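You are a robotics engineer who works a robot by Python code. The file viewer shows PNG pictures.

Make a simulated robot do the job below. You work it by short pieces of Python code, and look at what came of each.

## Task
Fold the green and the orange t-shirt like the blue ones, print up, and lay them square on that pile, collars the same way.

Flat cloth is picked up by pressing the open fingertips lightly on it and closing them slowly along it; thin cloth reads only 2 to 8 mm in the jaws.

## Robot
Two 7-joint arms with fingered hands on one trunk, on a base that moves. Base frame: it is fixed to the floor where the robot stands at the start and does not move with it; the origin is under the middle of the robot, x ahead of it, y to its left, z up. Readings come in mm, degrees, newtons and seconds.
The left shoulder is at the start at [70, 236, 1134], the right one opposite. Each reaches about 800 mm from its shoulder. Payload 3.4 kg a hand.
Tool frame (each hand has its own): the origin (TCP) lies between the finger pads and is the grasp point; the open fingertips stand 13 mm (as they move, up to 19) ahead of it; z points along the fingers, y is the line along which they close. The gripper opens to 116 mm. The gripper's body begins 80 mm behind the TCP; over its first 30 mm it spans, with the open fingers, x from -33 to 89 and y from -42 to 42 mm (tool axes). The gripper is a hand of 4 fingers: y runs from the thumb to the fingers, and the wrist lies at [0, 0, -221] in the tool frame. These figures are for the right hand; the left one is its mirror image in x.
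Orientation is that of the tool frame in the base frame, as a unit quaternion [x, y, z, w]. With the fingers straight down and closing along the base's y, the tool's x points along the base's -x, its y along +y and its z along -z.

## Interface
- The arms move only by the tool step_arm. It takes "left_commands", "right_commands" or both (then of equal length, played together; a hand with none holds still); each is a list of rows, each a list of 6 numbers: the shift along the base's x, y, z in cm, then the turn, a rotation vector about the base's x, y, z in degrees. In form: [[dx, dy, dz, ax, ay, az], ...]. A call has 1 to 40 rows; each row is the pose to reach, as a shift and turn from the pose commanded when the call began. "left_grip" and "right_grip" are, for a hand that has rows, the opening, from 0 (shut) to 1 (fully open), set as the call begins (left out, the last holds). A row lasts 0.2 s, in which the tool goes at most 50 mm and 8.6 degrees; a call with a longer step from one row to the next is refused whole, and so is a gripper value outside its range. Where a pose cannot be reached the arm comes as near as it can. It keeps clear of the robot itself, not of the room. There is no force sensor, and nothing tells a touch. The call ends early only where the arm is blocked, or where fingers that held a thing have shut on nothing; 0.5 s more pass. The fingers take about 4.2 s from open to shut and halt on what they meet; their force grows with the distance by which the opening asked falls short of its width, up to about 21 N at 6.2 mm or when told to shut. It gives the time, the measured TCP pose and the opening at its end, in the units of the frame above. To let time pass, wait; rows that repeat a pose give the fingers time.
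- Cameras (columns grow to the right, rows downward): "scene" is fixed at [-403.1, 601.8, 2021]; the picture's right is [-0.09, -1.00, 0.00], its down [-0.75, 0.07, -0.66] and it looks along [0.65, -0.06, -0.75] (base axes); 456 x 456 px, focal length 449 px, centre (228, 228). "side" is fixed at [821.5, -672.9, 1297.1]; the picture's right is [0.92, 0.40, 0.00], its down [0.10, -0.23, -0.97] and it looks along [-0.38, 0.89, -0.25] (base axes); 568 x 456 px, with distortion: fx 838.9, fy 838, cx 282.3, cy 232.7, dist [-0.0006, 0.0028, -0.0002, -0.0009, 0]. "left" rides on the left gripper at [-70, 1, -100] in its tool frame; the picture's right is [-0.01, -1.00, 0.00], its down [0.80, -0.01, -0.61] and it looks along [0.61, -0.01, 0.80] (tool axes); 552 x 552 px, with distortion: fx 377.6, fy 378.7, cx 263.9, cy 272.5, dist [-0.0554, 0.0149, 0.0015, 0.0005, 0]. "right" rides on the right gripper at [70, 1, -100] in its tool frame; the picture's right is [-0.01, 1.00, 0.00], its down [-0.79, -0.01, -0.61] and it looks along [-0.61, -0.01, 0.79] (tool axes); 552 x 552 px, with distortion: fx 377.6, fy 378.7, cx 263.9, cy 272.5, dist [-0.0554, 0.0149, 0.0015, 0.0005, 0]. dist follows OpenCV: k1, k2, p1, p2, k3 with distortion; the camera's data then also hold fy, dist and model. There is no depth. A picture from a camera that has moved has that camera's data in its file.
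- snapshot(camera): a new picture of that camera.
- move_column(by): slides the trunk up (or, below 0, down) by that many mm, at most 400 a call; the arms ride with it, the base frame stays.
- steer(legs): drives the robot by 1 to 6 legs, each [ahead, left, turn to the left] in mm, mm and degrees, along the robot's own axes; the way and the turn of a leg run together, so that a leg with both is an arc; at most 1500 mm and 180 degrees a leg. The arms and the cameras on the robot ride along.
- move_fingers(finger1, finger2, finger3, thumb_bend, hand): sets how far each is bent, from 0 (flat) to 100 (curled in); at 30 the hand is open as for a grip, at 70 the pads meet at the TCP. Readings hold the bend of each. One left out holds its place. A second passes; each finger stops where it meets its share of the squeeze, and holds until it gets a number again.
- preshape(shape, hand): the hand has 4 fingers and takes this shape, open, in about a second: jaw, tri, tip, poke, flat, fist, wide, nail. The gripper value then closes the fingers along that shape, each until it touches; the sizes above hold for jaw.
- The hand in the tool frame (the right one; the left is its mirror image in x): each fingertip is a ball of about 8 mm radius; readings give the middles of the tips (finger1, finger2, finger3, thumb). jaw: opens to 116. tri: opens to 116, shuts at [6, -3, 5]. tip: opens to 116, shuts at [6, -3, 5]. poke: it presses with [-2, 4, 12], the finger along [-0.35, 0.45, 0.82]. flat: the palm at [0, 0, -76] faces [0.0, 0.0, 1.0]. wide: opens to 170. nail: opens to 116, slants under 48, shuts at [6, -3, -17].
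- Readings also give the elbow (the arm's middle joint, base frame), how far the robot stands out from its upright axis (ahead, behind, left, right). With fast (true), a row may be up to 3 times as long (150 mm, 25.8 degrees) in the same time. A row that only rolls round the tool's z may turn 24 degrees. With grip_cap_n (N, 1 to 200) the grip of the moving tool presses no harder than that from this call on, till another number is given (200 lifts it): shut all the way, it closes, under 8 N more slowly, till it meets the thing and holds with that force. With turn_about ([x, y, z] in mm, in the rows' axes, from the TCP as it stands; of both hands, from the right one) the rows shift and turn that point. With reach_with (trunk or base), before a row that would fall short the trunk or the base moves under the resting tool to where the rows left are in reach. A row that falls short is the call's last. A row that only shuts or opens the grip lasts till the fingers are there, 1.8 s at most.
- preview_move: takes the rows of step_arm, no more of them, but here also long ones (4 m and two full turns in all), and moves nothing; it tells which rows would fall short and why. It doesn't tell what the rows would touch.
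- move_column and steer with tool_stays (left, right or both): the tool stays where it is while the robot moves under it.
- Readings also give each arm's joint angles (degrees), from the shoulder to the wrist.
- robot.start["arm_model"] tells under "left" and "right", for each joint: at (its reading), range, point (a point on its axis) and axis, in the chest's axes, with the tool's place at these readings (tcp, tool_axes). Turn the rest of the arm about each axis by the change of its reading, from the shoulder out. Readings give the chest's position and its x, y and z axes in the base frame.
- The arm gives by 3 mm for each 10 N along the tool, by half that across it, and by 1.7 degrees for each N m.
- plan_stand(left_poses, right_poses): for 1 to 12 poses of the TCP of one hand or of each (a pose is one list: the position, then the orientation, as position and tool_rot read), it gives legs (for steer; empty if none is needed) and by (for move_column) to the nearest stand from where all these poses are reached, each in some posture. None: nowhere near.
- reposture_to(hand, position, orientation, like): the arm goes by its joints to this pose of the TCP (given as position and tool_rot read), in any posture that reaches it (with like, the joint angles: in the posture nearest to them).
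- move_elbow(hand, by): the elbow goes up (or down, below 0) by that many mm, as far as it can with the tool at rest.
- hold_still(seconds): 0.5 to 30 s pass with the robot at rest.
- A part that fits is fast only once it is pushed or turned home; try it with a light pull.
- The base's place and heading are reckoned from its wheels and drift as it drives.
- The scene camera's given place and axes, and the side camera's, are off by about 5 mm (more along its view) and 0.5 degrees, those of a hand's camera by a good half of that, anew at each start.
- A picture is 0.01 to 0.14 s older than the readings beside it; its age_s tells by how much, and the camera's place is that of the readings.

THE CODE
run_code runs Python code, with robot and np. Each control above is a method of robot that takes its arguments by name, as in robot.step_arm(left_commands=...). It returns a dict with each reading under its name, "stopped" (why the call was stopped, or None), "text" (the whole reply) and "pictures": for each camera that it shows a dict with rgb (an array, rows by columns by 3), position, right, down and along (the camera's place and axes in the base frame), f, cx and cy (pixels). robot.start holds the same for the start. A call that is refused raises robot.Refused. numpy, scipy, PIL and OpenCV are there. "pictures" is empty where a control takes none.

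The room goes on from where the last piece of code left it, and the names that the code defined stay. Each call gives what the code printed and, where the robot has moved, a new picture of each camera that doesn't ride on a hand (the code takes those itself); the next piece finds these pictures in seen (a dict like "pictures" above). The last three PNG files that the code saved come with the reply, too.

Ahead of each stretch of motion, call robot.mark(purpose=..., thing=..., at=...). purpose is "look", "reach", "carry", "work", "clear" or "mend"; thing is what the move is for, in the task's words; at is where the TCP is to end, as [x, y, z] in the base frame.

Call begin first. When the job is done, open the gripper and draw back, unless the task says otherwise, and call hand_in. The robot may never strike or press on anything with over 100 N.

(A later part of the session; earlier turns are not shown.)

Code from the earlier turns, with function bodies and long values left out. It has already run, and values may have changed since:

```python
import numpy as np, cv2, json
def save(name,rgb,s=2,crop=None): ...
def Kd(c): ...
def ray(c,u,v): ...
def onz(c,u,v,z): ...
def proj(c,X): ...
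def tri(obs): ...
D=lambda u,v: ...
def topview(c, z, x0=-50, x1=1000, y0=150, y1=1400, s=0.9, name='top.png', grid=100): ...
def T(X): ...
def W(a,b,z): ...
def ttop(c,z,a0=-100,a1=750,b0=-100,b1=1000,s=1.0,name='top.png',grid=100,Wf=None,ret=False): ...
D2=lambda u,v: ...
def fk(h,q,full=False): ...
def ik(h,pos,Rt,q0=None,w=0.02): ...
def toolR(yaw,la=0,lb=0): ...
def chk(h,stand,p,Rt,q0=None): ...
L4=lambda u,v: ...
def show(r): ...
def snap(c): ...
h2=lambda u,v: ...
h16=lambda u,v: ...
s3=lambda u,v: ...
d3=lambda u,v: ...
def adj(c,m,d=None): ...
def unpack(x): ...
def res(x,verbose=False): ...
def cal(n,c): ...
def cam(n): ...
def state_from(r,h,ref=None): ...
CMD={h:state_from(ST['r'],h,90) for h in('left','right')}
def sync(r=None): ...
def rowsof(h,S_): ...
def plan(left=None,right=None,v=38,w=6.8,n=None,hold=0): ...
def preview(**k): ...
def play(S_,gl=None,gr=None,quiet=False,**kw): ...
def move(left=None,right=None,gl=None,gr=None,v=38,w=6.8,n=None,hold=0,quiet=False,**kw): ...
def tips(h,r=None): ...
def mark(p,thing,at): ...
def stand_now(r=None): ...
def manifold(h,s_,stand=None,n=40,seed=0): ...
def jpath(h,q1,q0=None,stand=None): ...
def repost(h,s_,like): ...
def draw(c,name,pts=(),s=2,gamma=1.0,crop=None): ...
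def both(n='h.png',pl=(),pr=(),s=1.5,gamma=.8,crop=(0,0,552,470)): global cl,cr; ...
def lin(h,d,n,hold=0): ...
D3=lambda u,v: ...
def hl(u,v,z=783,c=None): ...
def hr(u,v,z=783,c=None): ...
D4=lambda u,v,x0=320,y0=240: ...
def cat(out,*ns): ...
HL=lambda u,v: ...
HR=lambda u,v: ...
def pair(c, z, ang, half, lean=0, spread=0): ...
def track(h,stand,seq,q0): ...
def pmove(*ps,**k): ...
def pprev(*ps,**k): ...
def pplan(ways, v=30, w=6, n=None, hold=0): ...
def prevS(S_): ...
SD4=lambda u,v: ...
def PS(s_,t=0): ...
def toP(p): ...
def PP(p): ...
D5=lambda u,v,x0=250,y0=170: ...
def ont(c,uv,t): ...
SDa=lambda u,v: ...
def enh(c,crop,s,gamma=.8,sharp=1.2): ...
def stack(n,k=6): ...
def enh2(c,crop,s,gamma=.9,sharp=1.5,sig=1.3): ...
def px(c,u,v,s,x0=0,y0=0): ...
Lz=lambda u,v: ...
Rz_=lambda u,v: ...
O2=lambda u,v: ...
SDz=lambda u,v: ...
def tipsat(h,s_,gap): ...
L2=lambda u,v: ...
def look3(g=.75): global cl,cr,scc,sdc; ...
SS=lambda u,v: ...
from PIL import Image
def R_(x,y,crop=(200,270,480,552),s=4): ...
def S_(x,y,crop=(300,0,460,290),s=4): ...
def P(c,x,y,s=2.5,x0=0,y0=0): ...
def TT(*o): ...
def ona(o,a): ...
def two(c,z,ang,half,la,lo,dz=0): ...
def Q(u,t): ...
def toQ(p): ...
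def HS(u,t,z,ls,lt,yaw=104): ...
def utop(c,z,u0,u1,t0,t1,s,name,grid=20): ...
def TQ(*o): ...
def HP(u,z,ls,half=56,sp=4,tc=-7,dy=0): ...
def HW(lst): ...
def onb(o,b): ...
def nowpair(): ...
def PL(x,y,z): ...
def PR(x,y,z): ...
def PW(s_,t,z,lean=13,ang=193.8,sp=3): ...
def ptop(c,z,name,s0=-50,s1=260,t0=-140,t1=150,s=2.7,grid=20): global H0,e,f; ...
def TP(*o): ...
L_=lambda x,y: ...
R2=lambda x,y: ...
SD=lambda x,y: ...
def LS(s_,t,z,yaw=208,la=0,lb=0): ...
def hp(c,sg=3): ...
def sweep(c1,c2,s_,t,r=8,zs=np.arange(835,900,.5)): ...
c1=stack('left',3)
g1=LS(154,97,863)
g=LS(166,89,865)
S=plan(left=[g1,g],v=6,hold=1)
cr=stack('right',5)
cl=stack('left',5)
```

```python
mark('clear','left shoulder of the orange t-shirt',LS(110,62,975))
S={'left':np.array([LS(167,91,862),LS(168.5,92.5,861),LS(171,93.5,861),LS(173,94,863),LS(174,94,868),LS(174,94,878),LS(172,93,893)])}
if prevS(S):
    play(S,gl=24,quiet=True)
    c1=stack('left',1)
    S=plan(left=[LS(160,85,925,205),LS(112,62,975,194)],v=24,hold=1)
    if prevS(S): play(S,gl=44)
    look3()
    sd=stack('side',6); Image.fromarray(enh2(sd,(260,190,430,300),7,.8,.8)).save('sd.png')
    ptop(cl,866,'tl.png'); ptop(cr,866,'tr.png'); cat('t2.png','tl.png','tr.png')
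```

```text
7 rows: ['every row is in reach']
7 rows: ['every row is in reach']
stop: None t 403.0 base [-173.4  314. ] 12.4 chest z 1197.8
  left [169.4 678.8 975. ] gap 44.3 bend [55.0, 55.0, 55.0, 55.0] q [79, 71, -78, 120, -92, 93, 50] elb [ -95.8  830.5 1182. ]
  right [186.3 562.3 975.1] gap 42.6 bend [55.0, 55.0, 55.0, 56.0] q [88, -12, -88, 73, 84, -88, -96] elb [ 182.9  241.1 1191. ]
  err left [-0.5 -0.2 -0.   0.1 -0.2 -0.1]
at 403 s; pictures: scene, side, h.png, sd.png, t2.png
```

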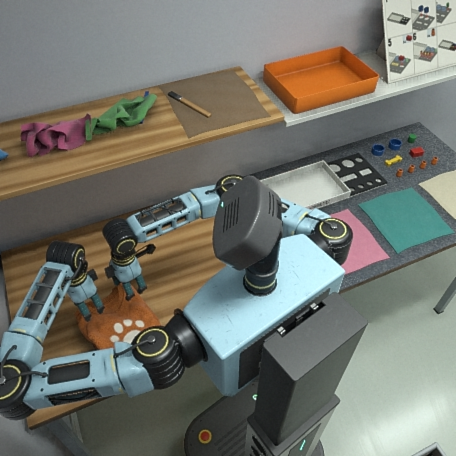

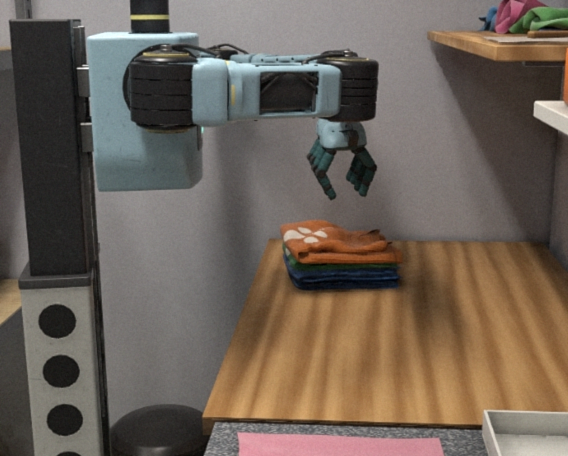

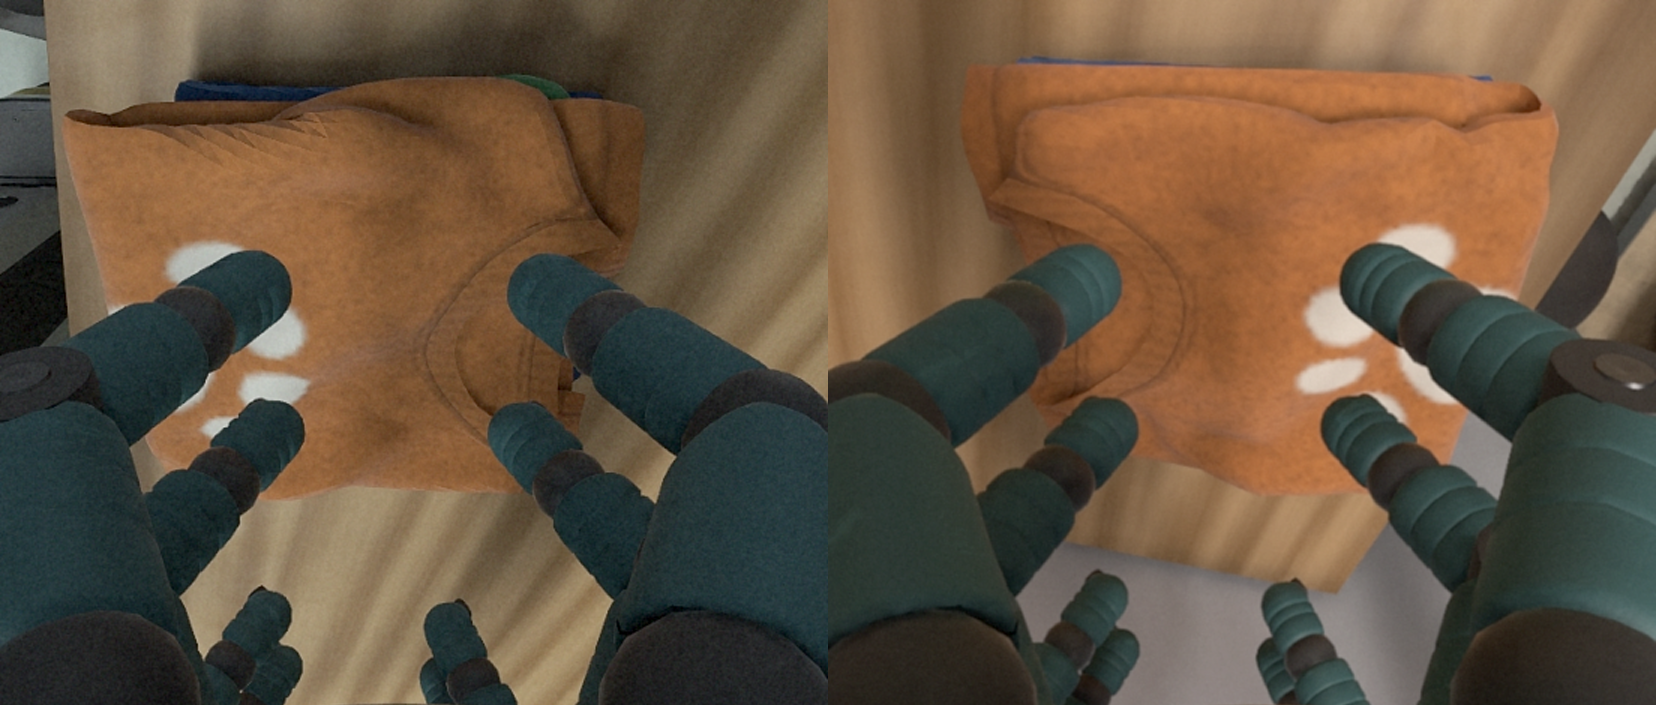

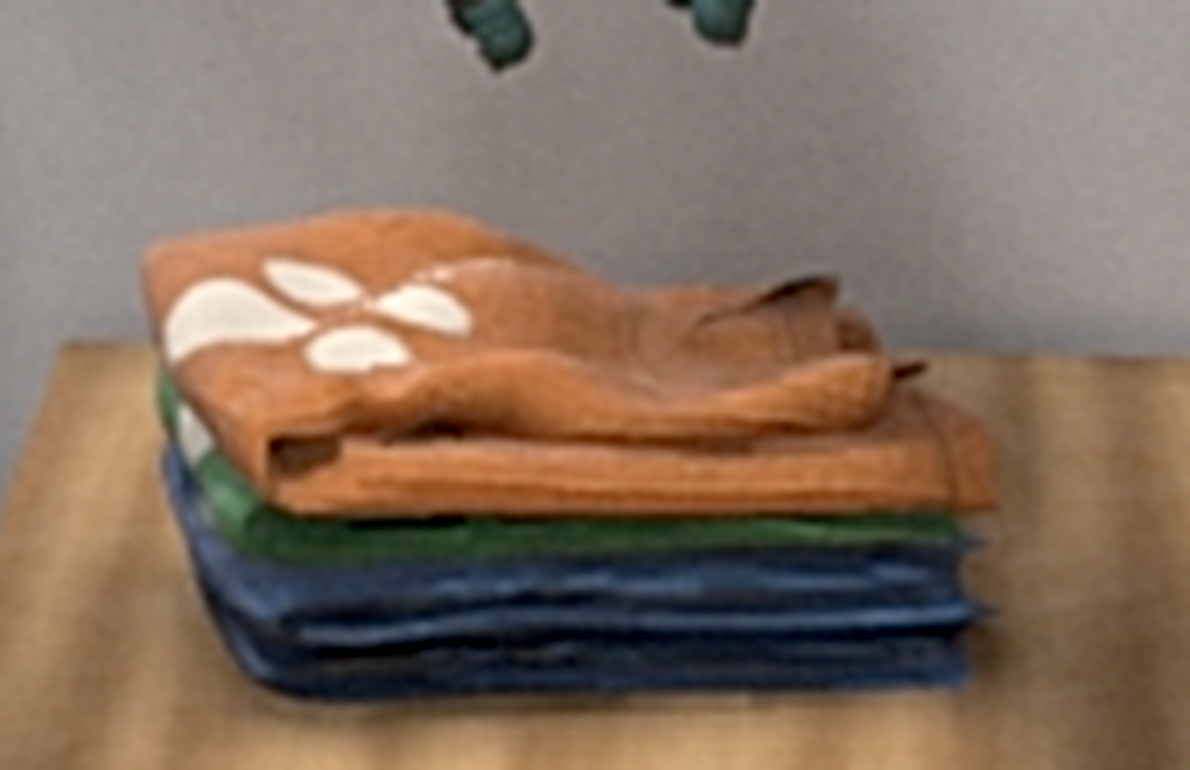

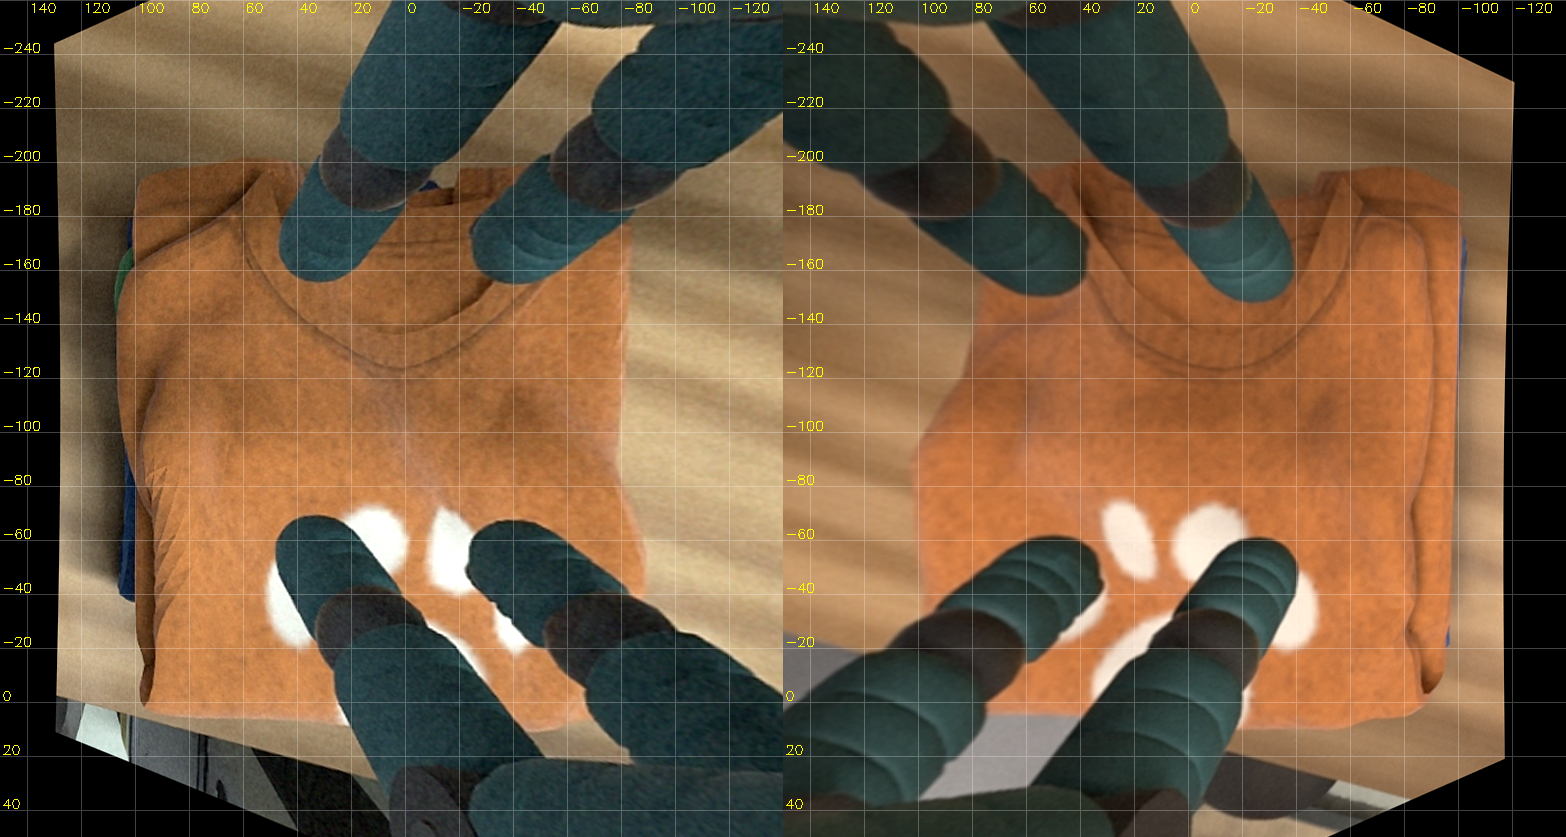

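```python
gl_=(185,440,1010,185,0,0); gr_=(185,215,1010,180,0,0)
S=plan(left=[(175,600,1005,191,-2,1),gl_],right=[(188,450,1005,189,-2,-2),gr_],v=34,hold=0)
ok=prevS(S)
if ok:
    mark('clear','pile of t-shirts',gl_)
    play(S,gl=116,gr=116)
    sd=stack('side',6); Image.fromarray(enh2(sd,(260,190,430,300),7,.8,.8)).save('sd.png')
    sc6=stack('scene',8); Image.fromarray(enh2(sc6,(40,250,220,400),6,.8,.6)).save('sc.png')
```

```text
12 rows: ['every row is in reach']
stop: None t 406.9 base [-173.4  314. ] 12.4 chest z 1198.3
  left [ 185.2  437.9 1010.7] gap 115.5 bend [30.0, 30.0, 30.0, 30.0] q [86, 28, -80, 114, -90, 99, 79] elb [  71.9  717.8 1187. ]
  right [ 184.6  213.8 1010.1] gap 115.4 bend [30.0, 30.0, 30.0, 30.0] q [87, 62, -79, 138, 95, -97, -91] elb [ 147.   -86.7 1196. ]
  err left [ 0.2 -2.1  0.7 -0.   0.2 -0.1]
  err right [-0.4 -1.2  0.1  0.1  0.   0.2]
at 407 s; pictures: scene, side, sd.png, sc.png
```

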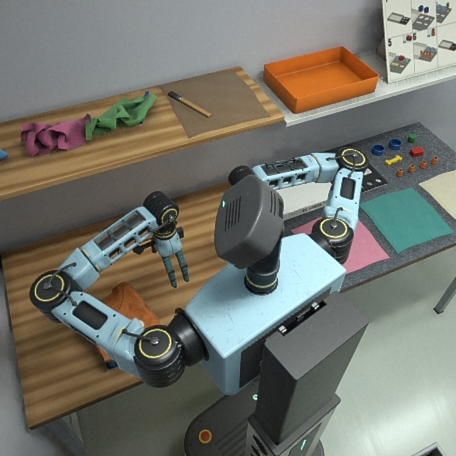

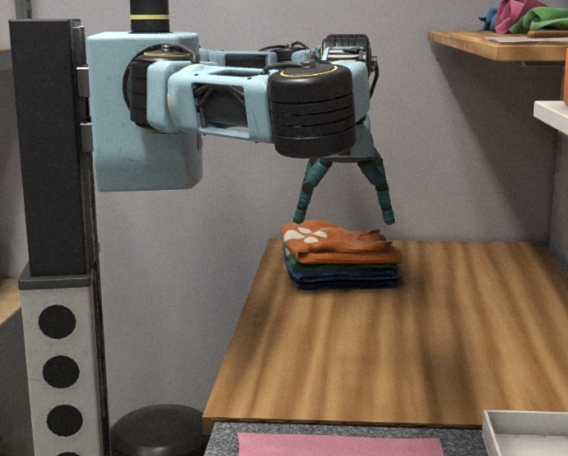

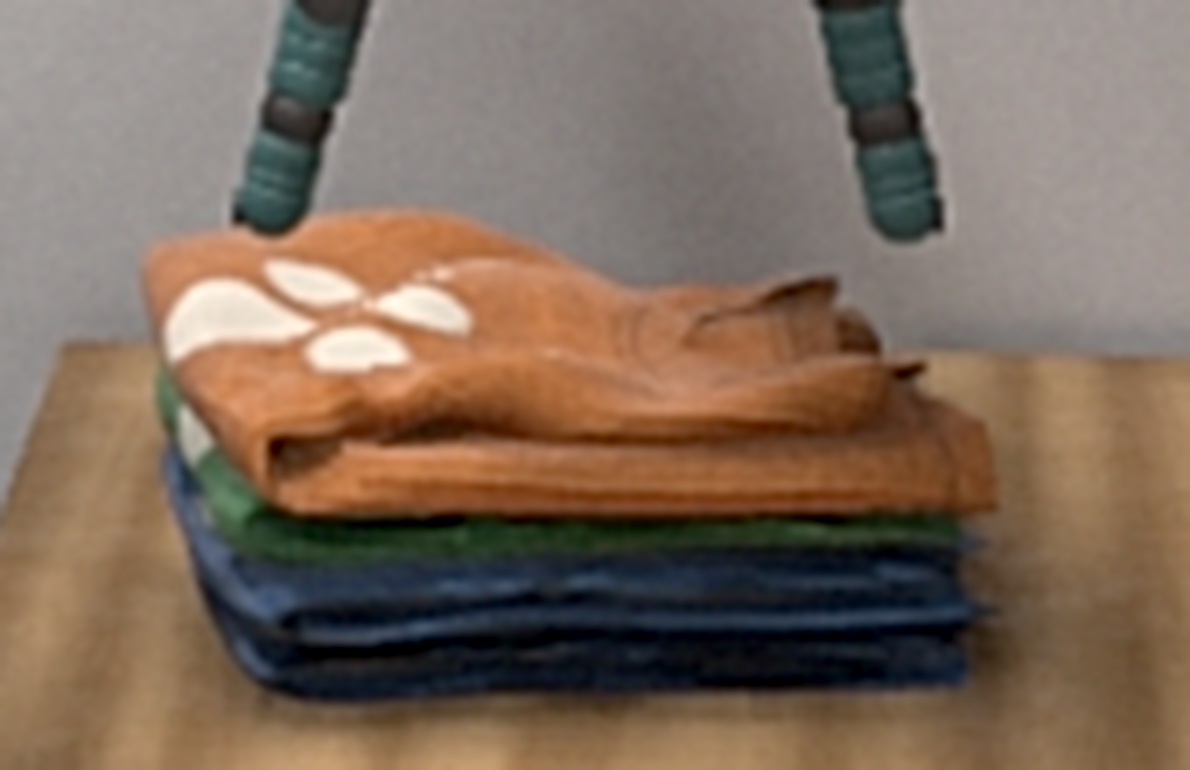

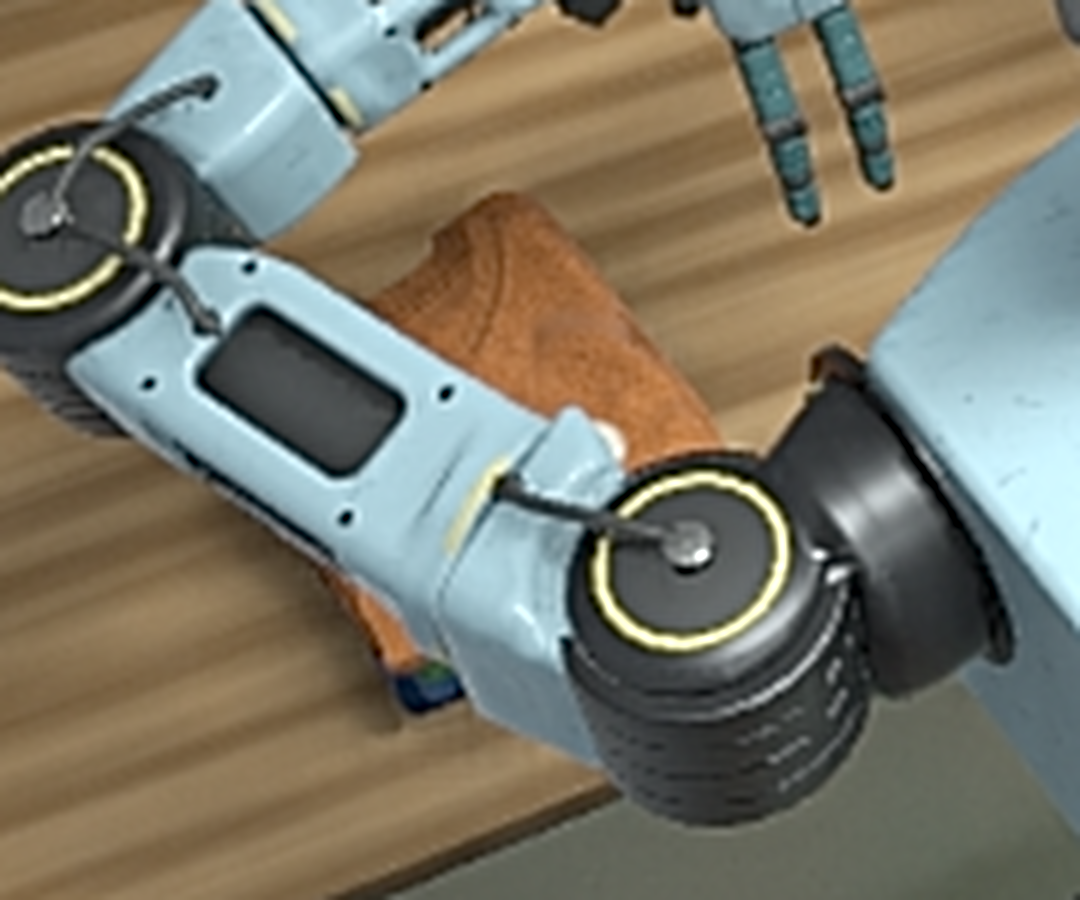

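```python
print([toP(x).tolist() for x in tips('left')])
p0=robot.start['pictures']
sc=stack('scene',4); sd=stack('side',4)
top=np.hstack([np.asarray(p0['scene']['rgb']),np.asarray(p0['side']['rgb'])])
bot=np.hstack([sc['rgb'],sd['rgb']])
save('cmp.png',np.vstack([top,bot]),1.5)
```

```text
[[4.9, -145.8, 1006.5], [-2.0, -183.6, 1007.2], [128.8, -204.6, 1005.4], [134.6, -168.3, 1006.0]]
at 407 s; pictures: cmp.png
```

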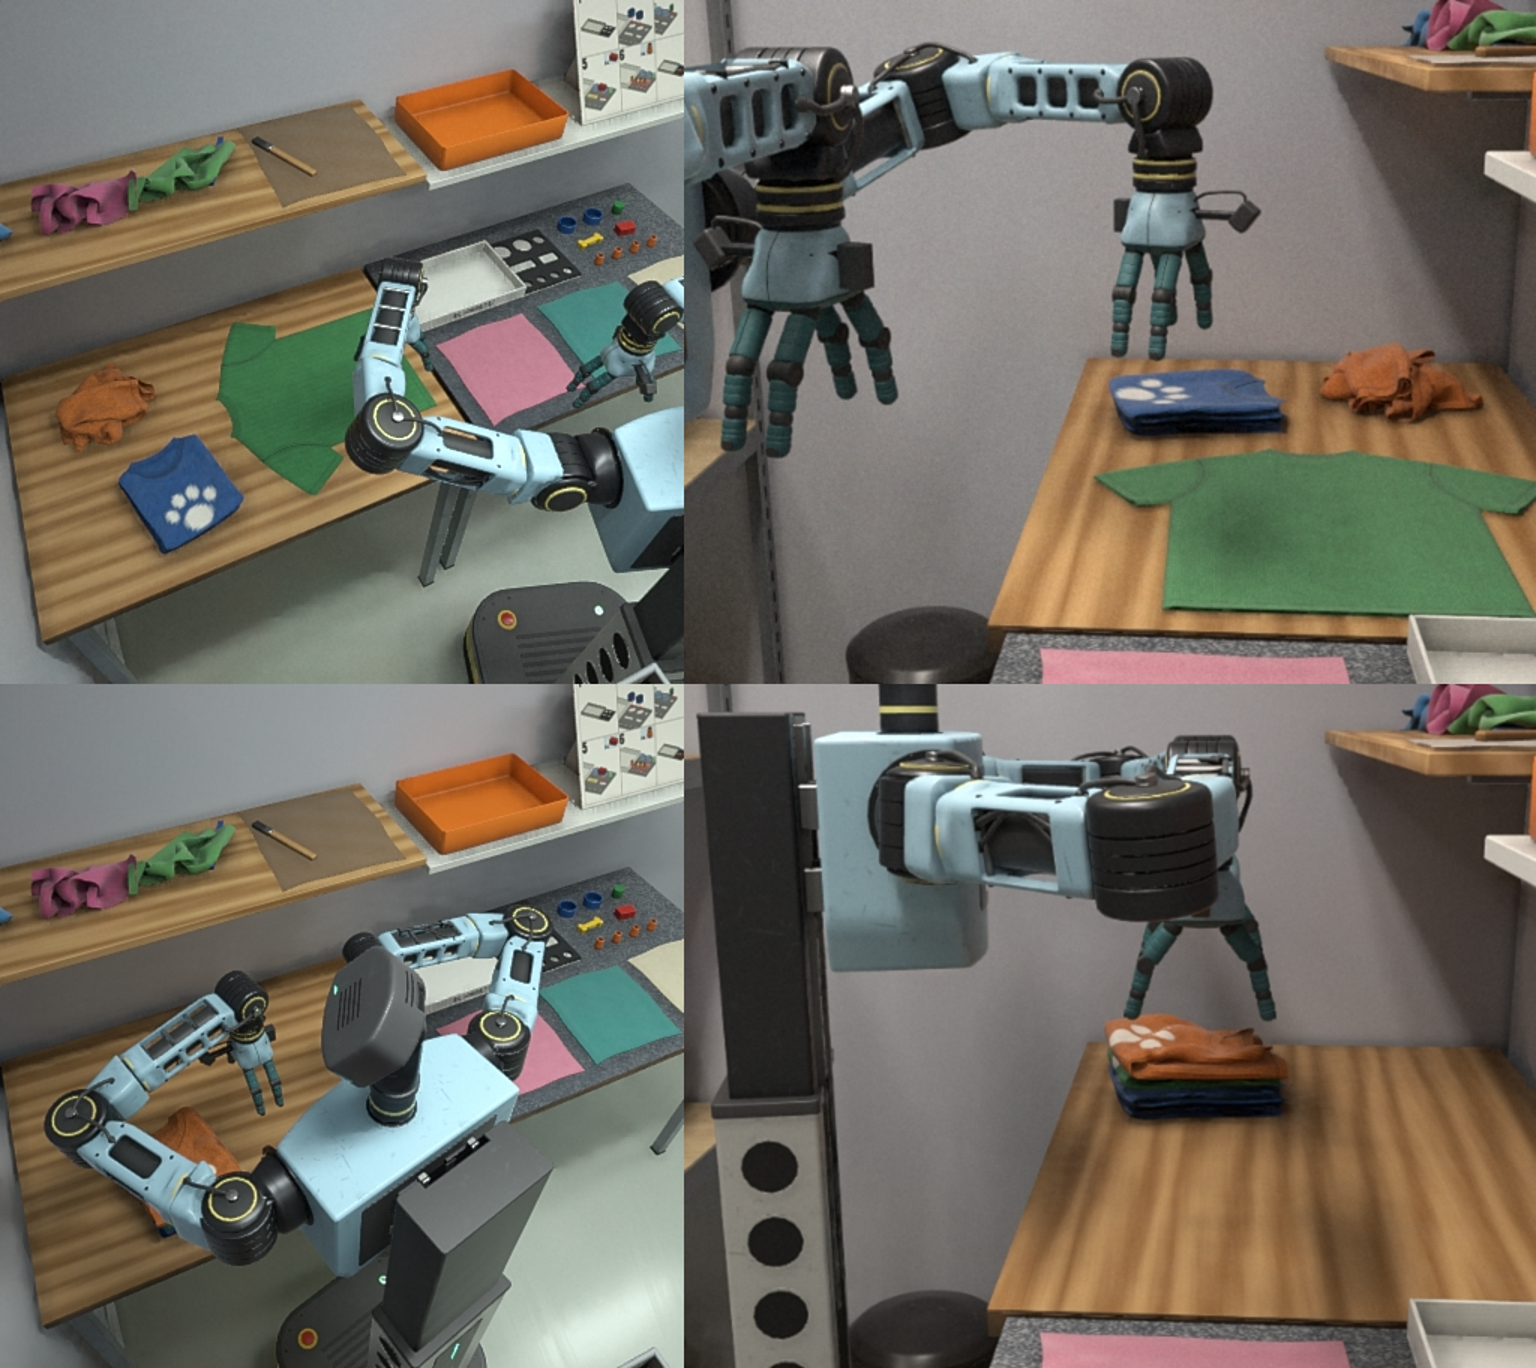

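Request:
hand_in()

```text
Handed in.
```

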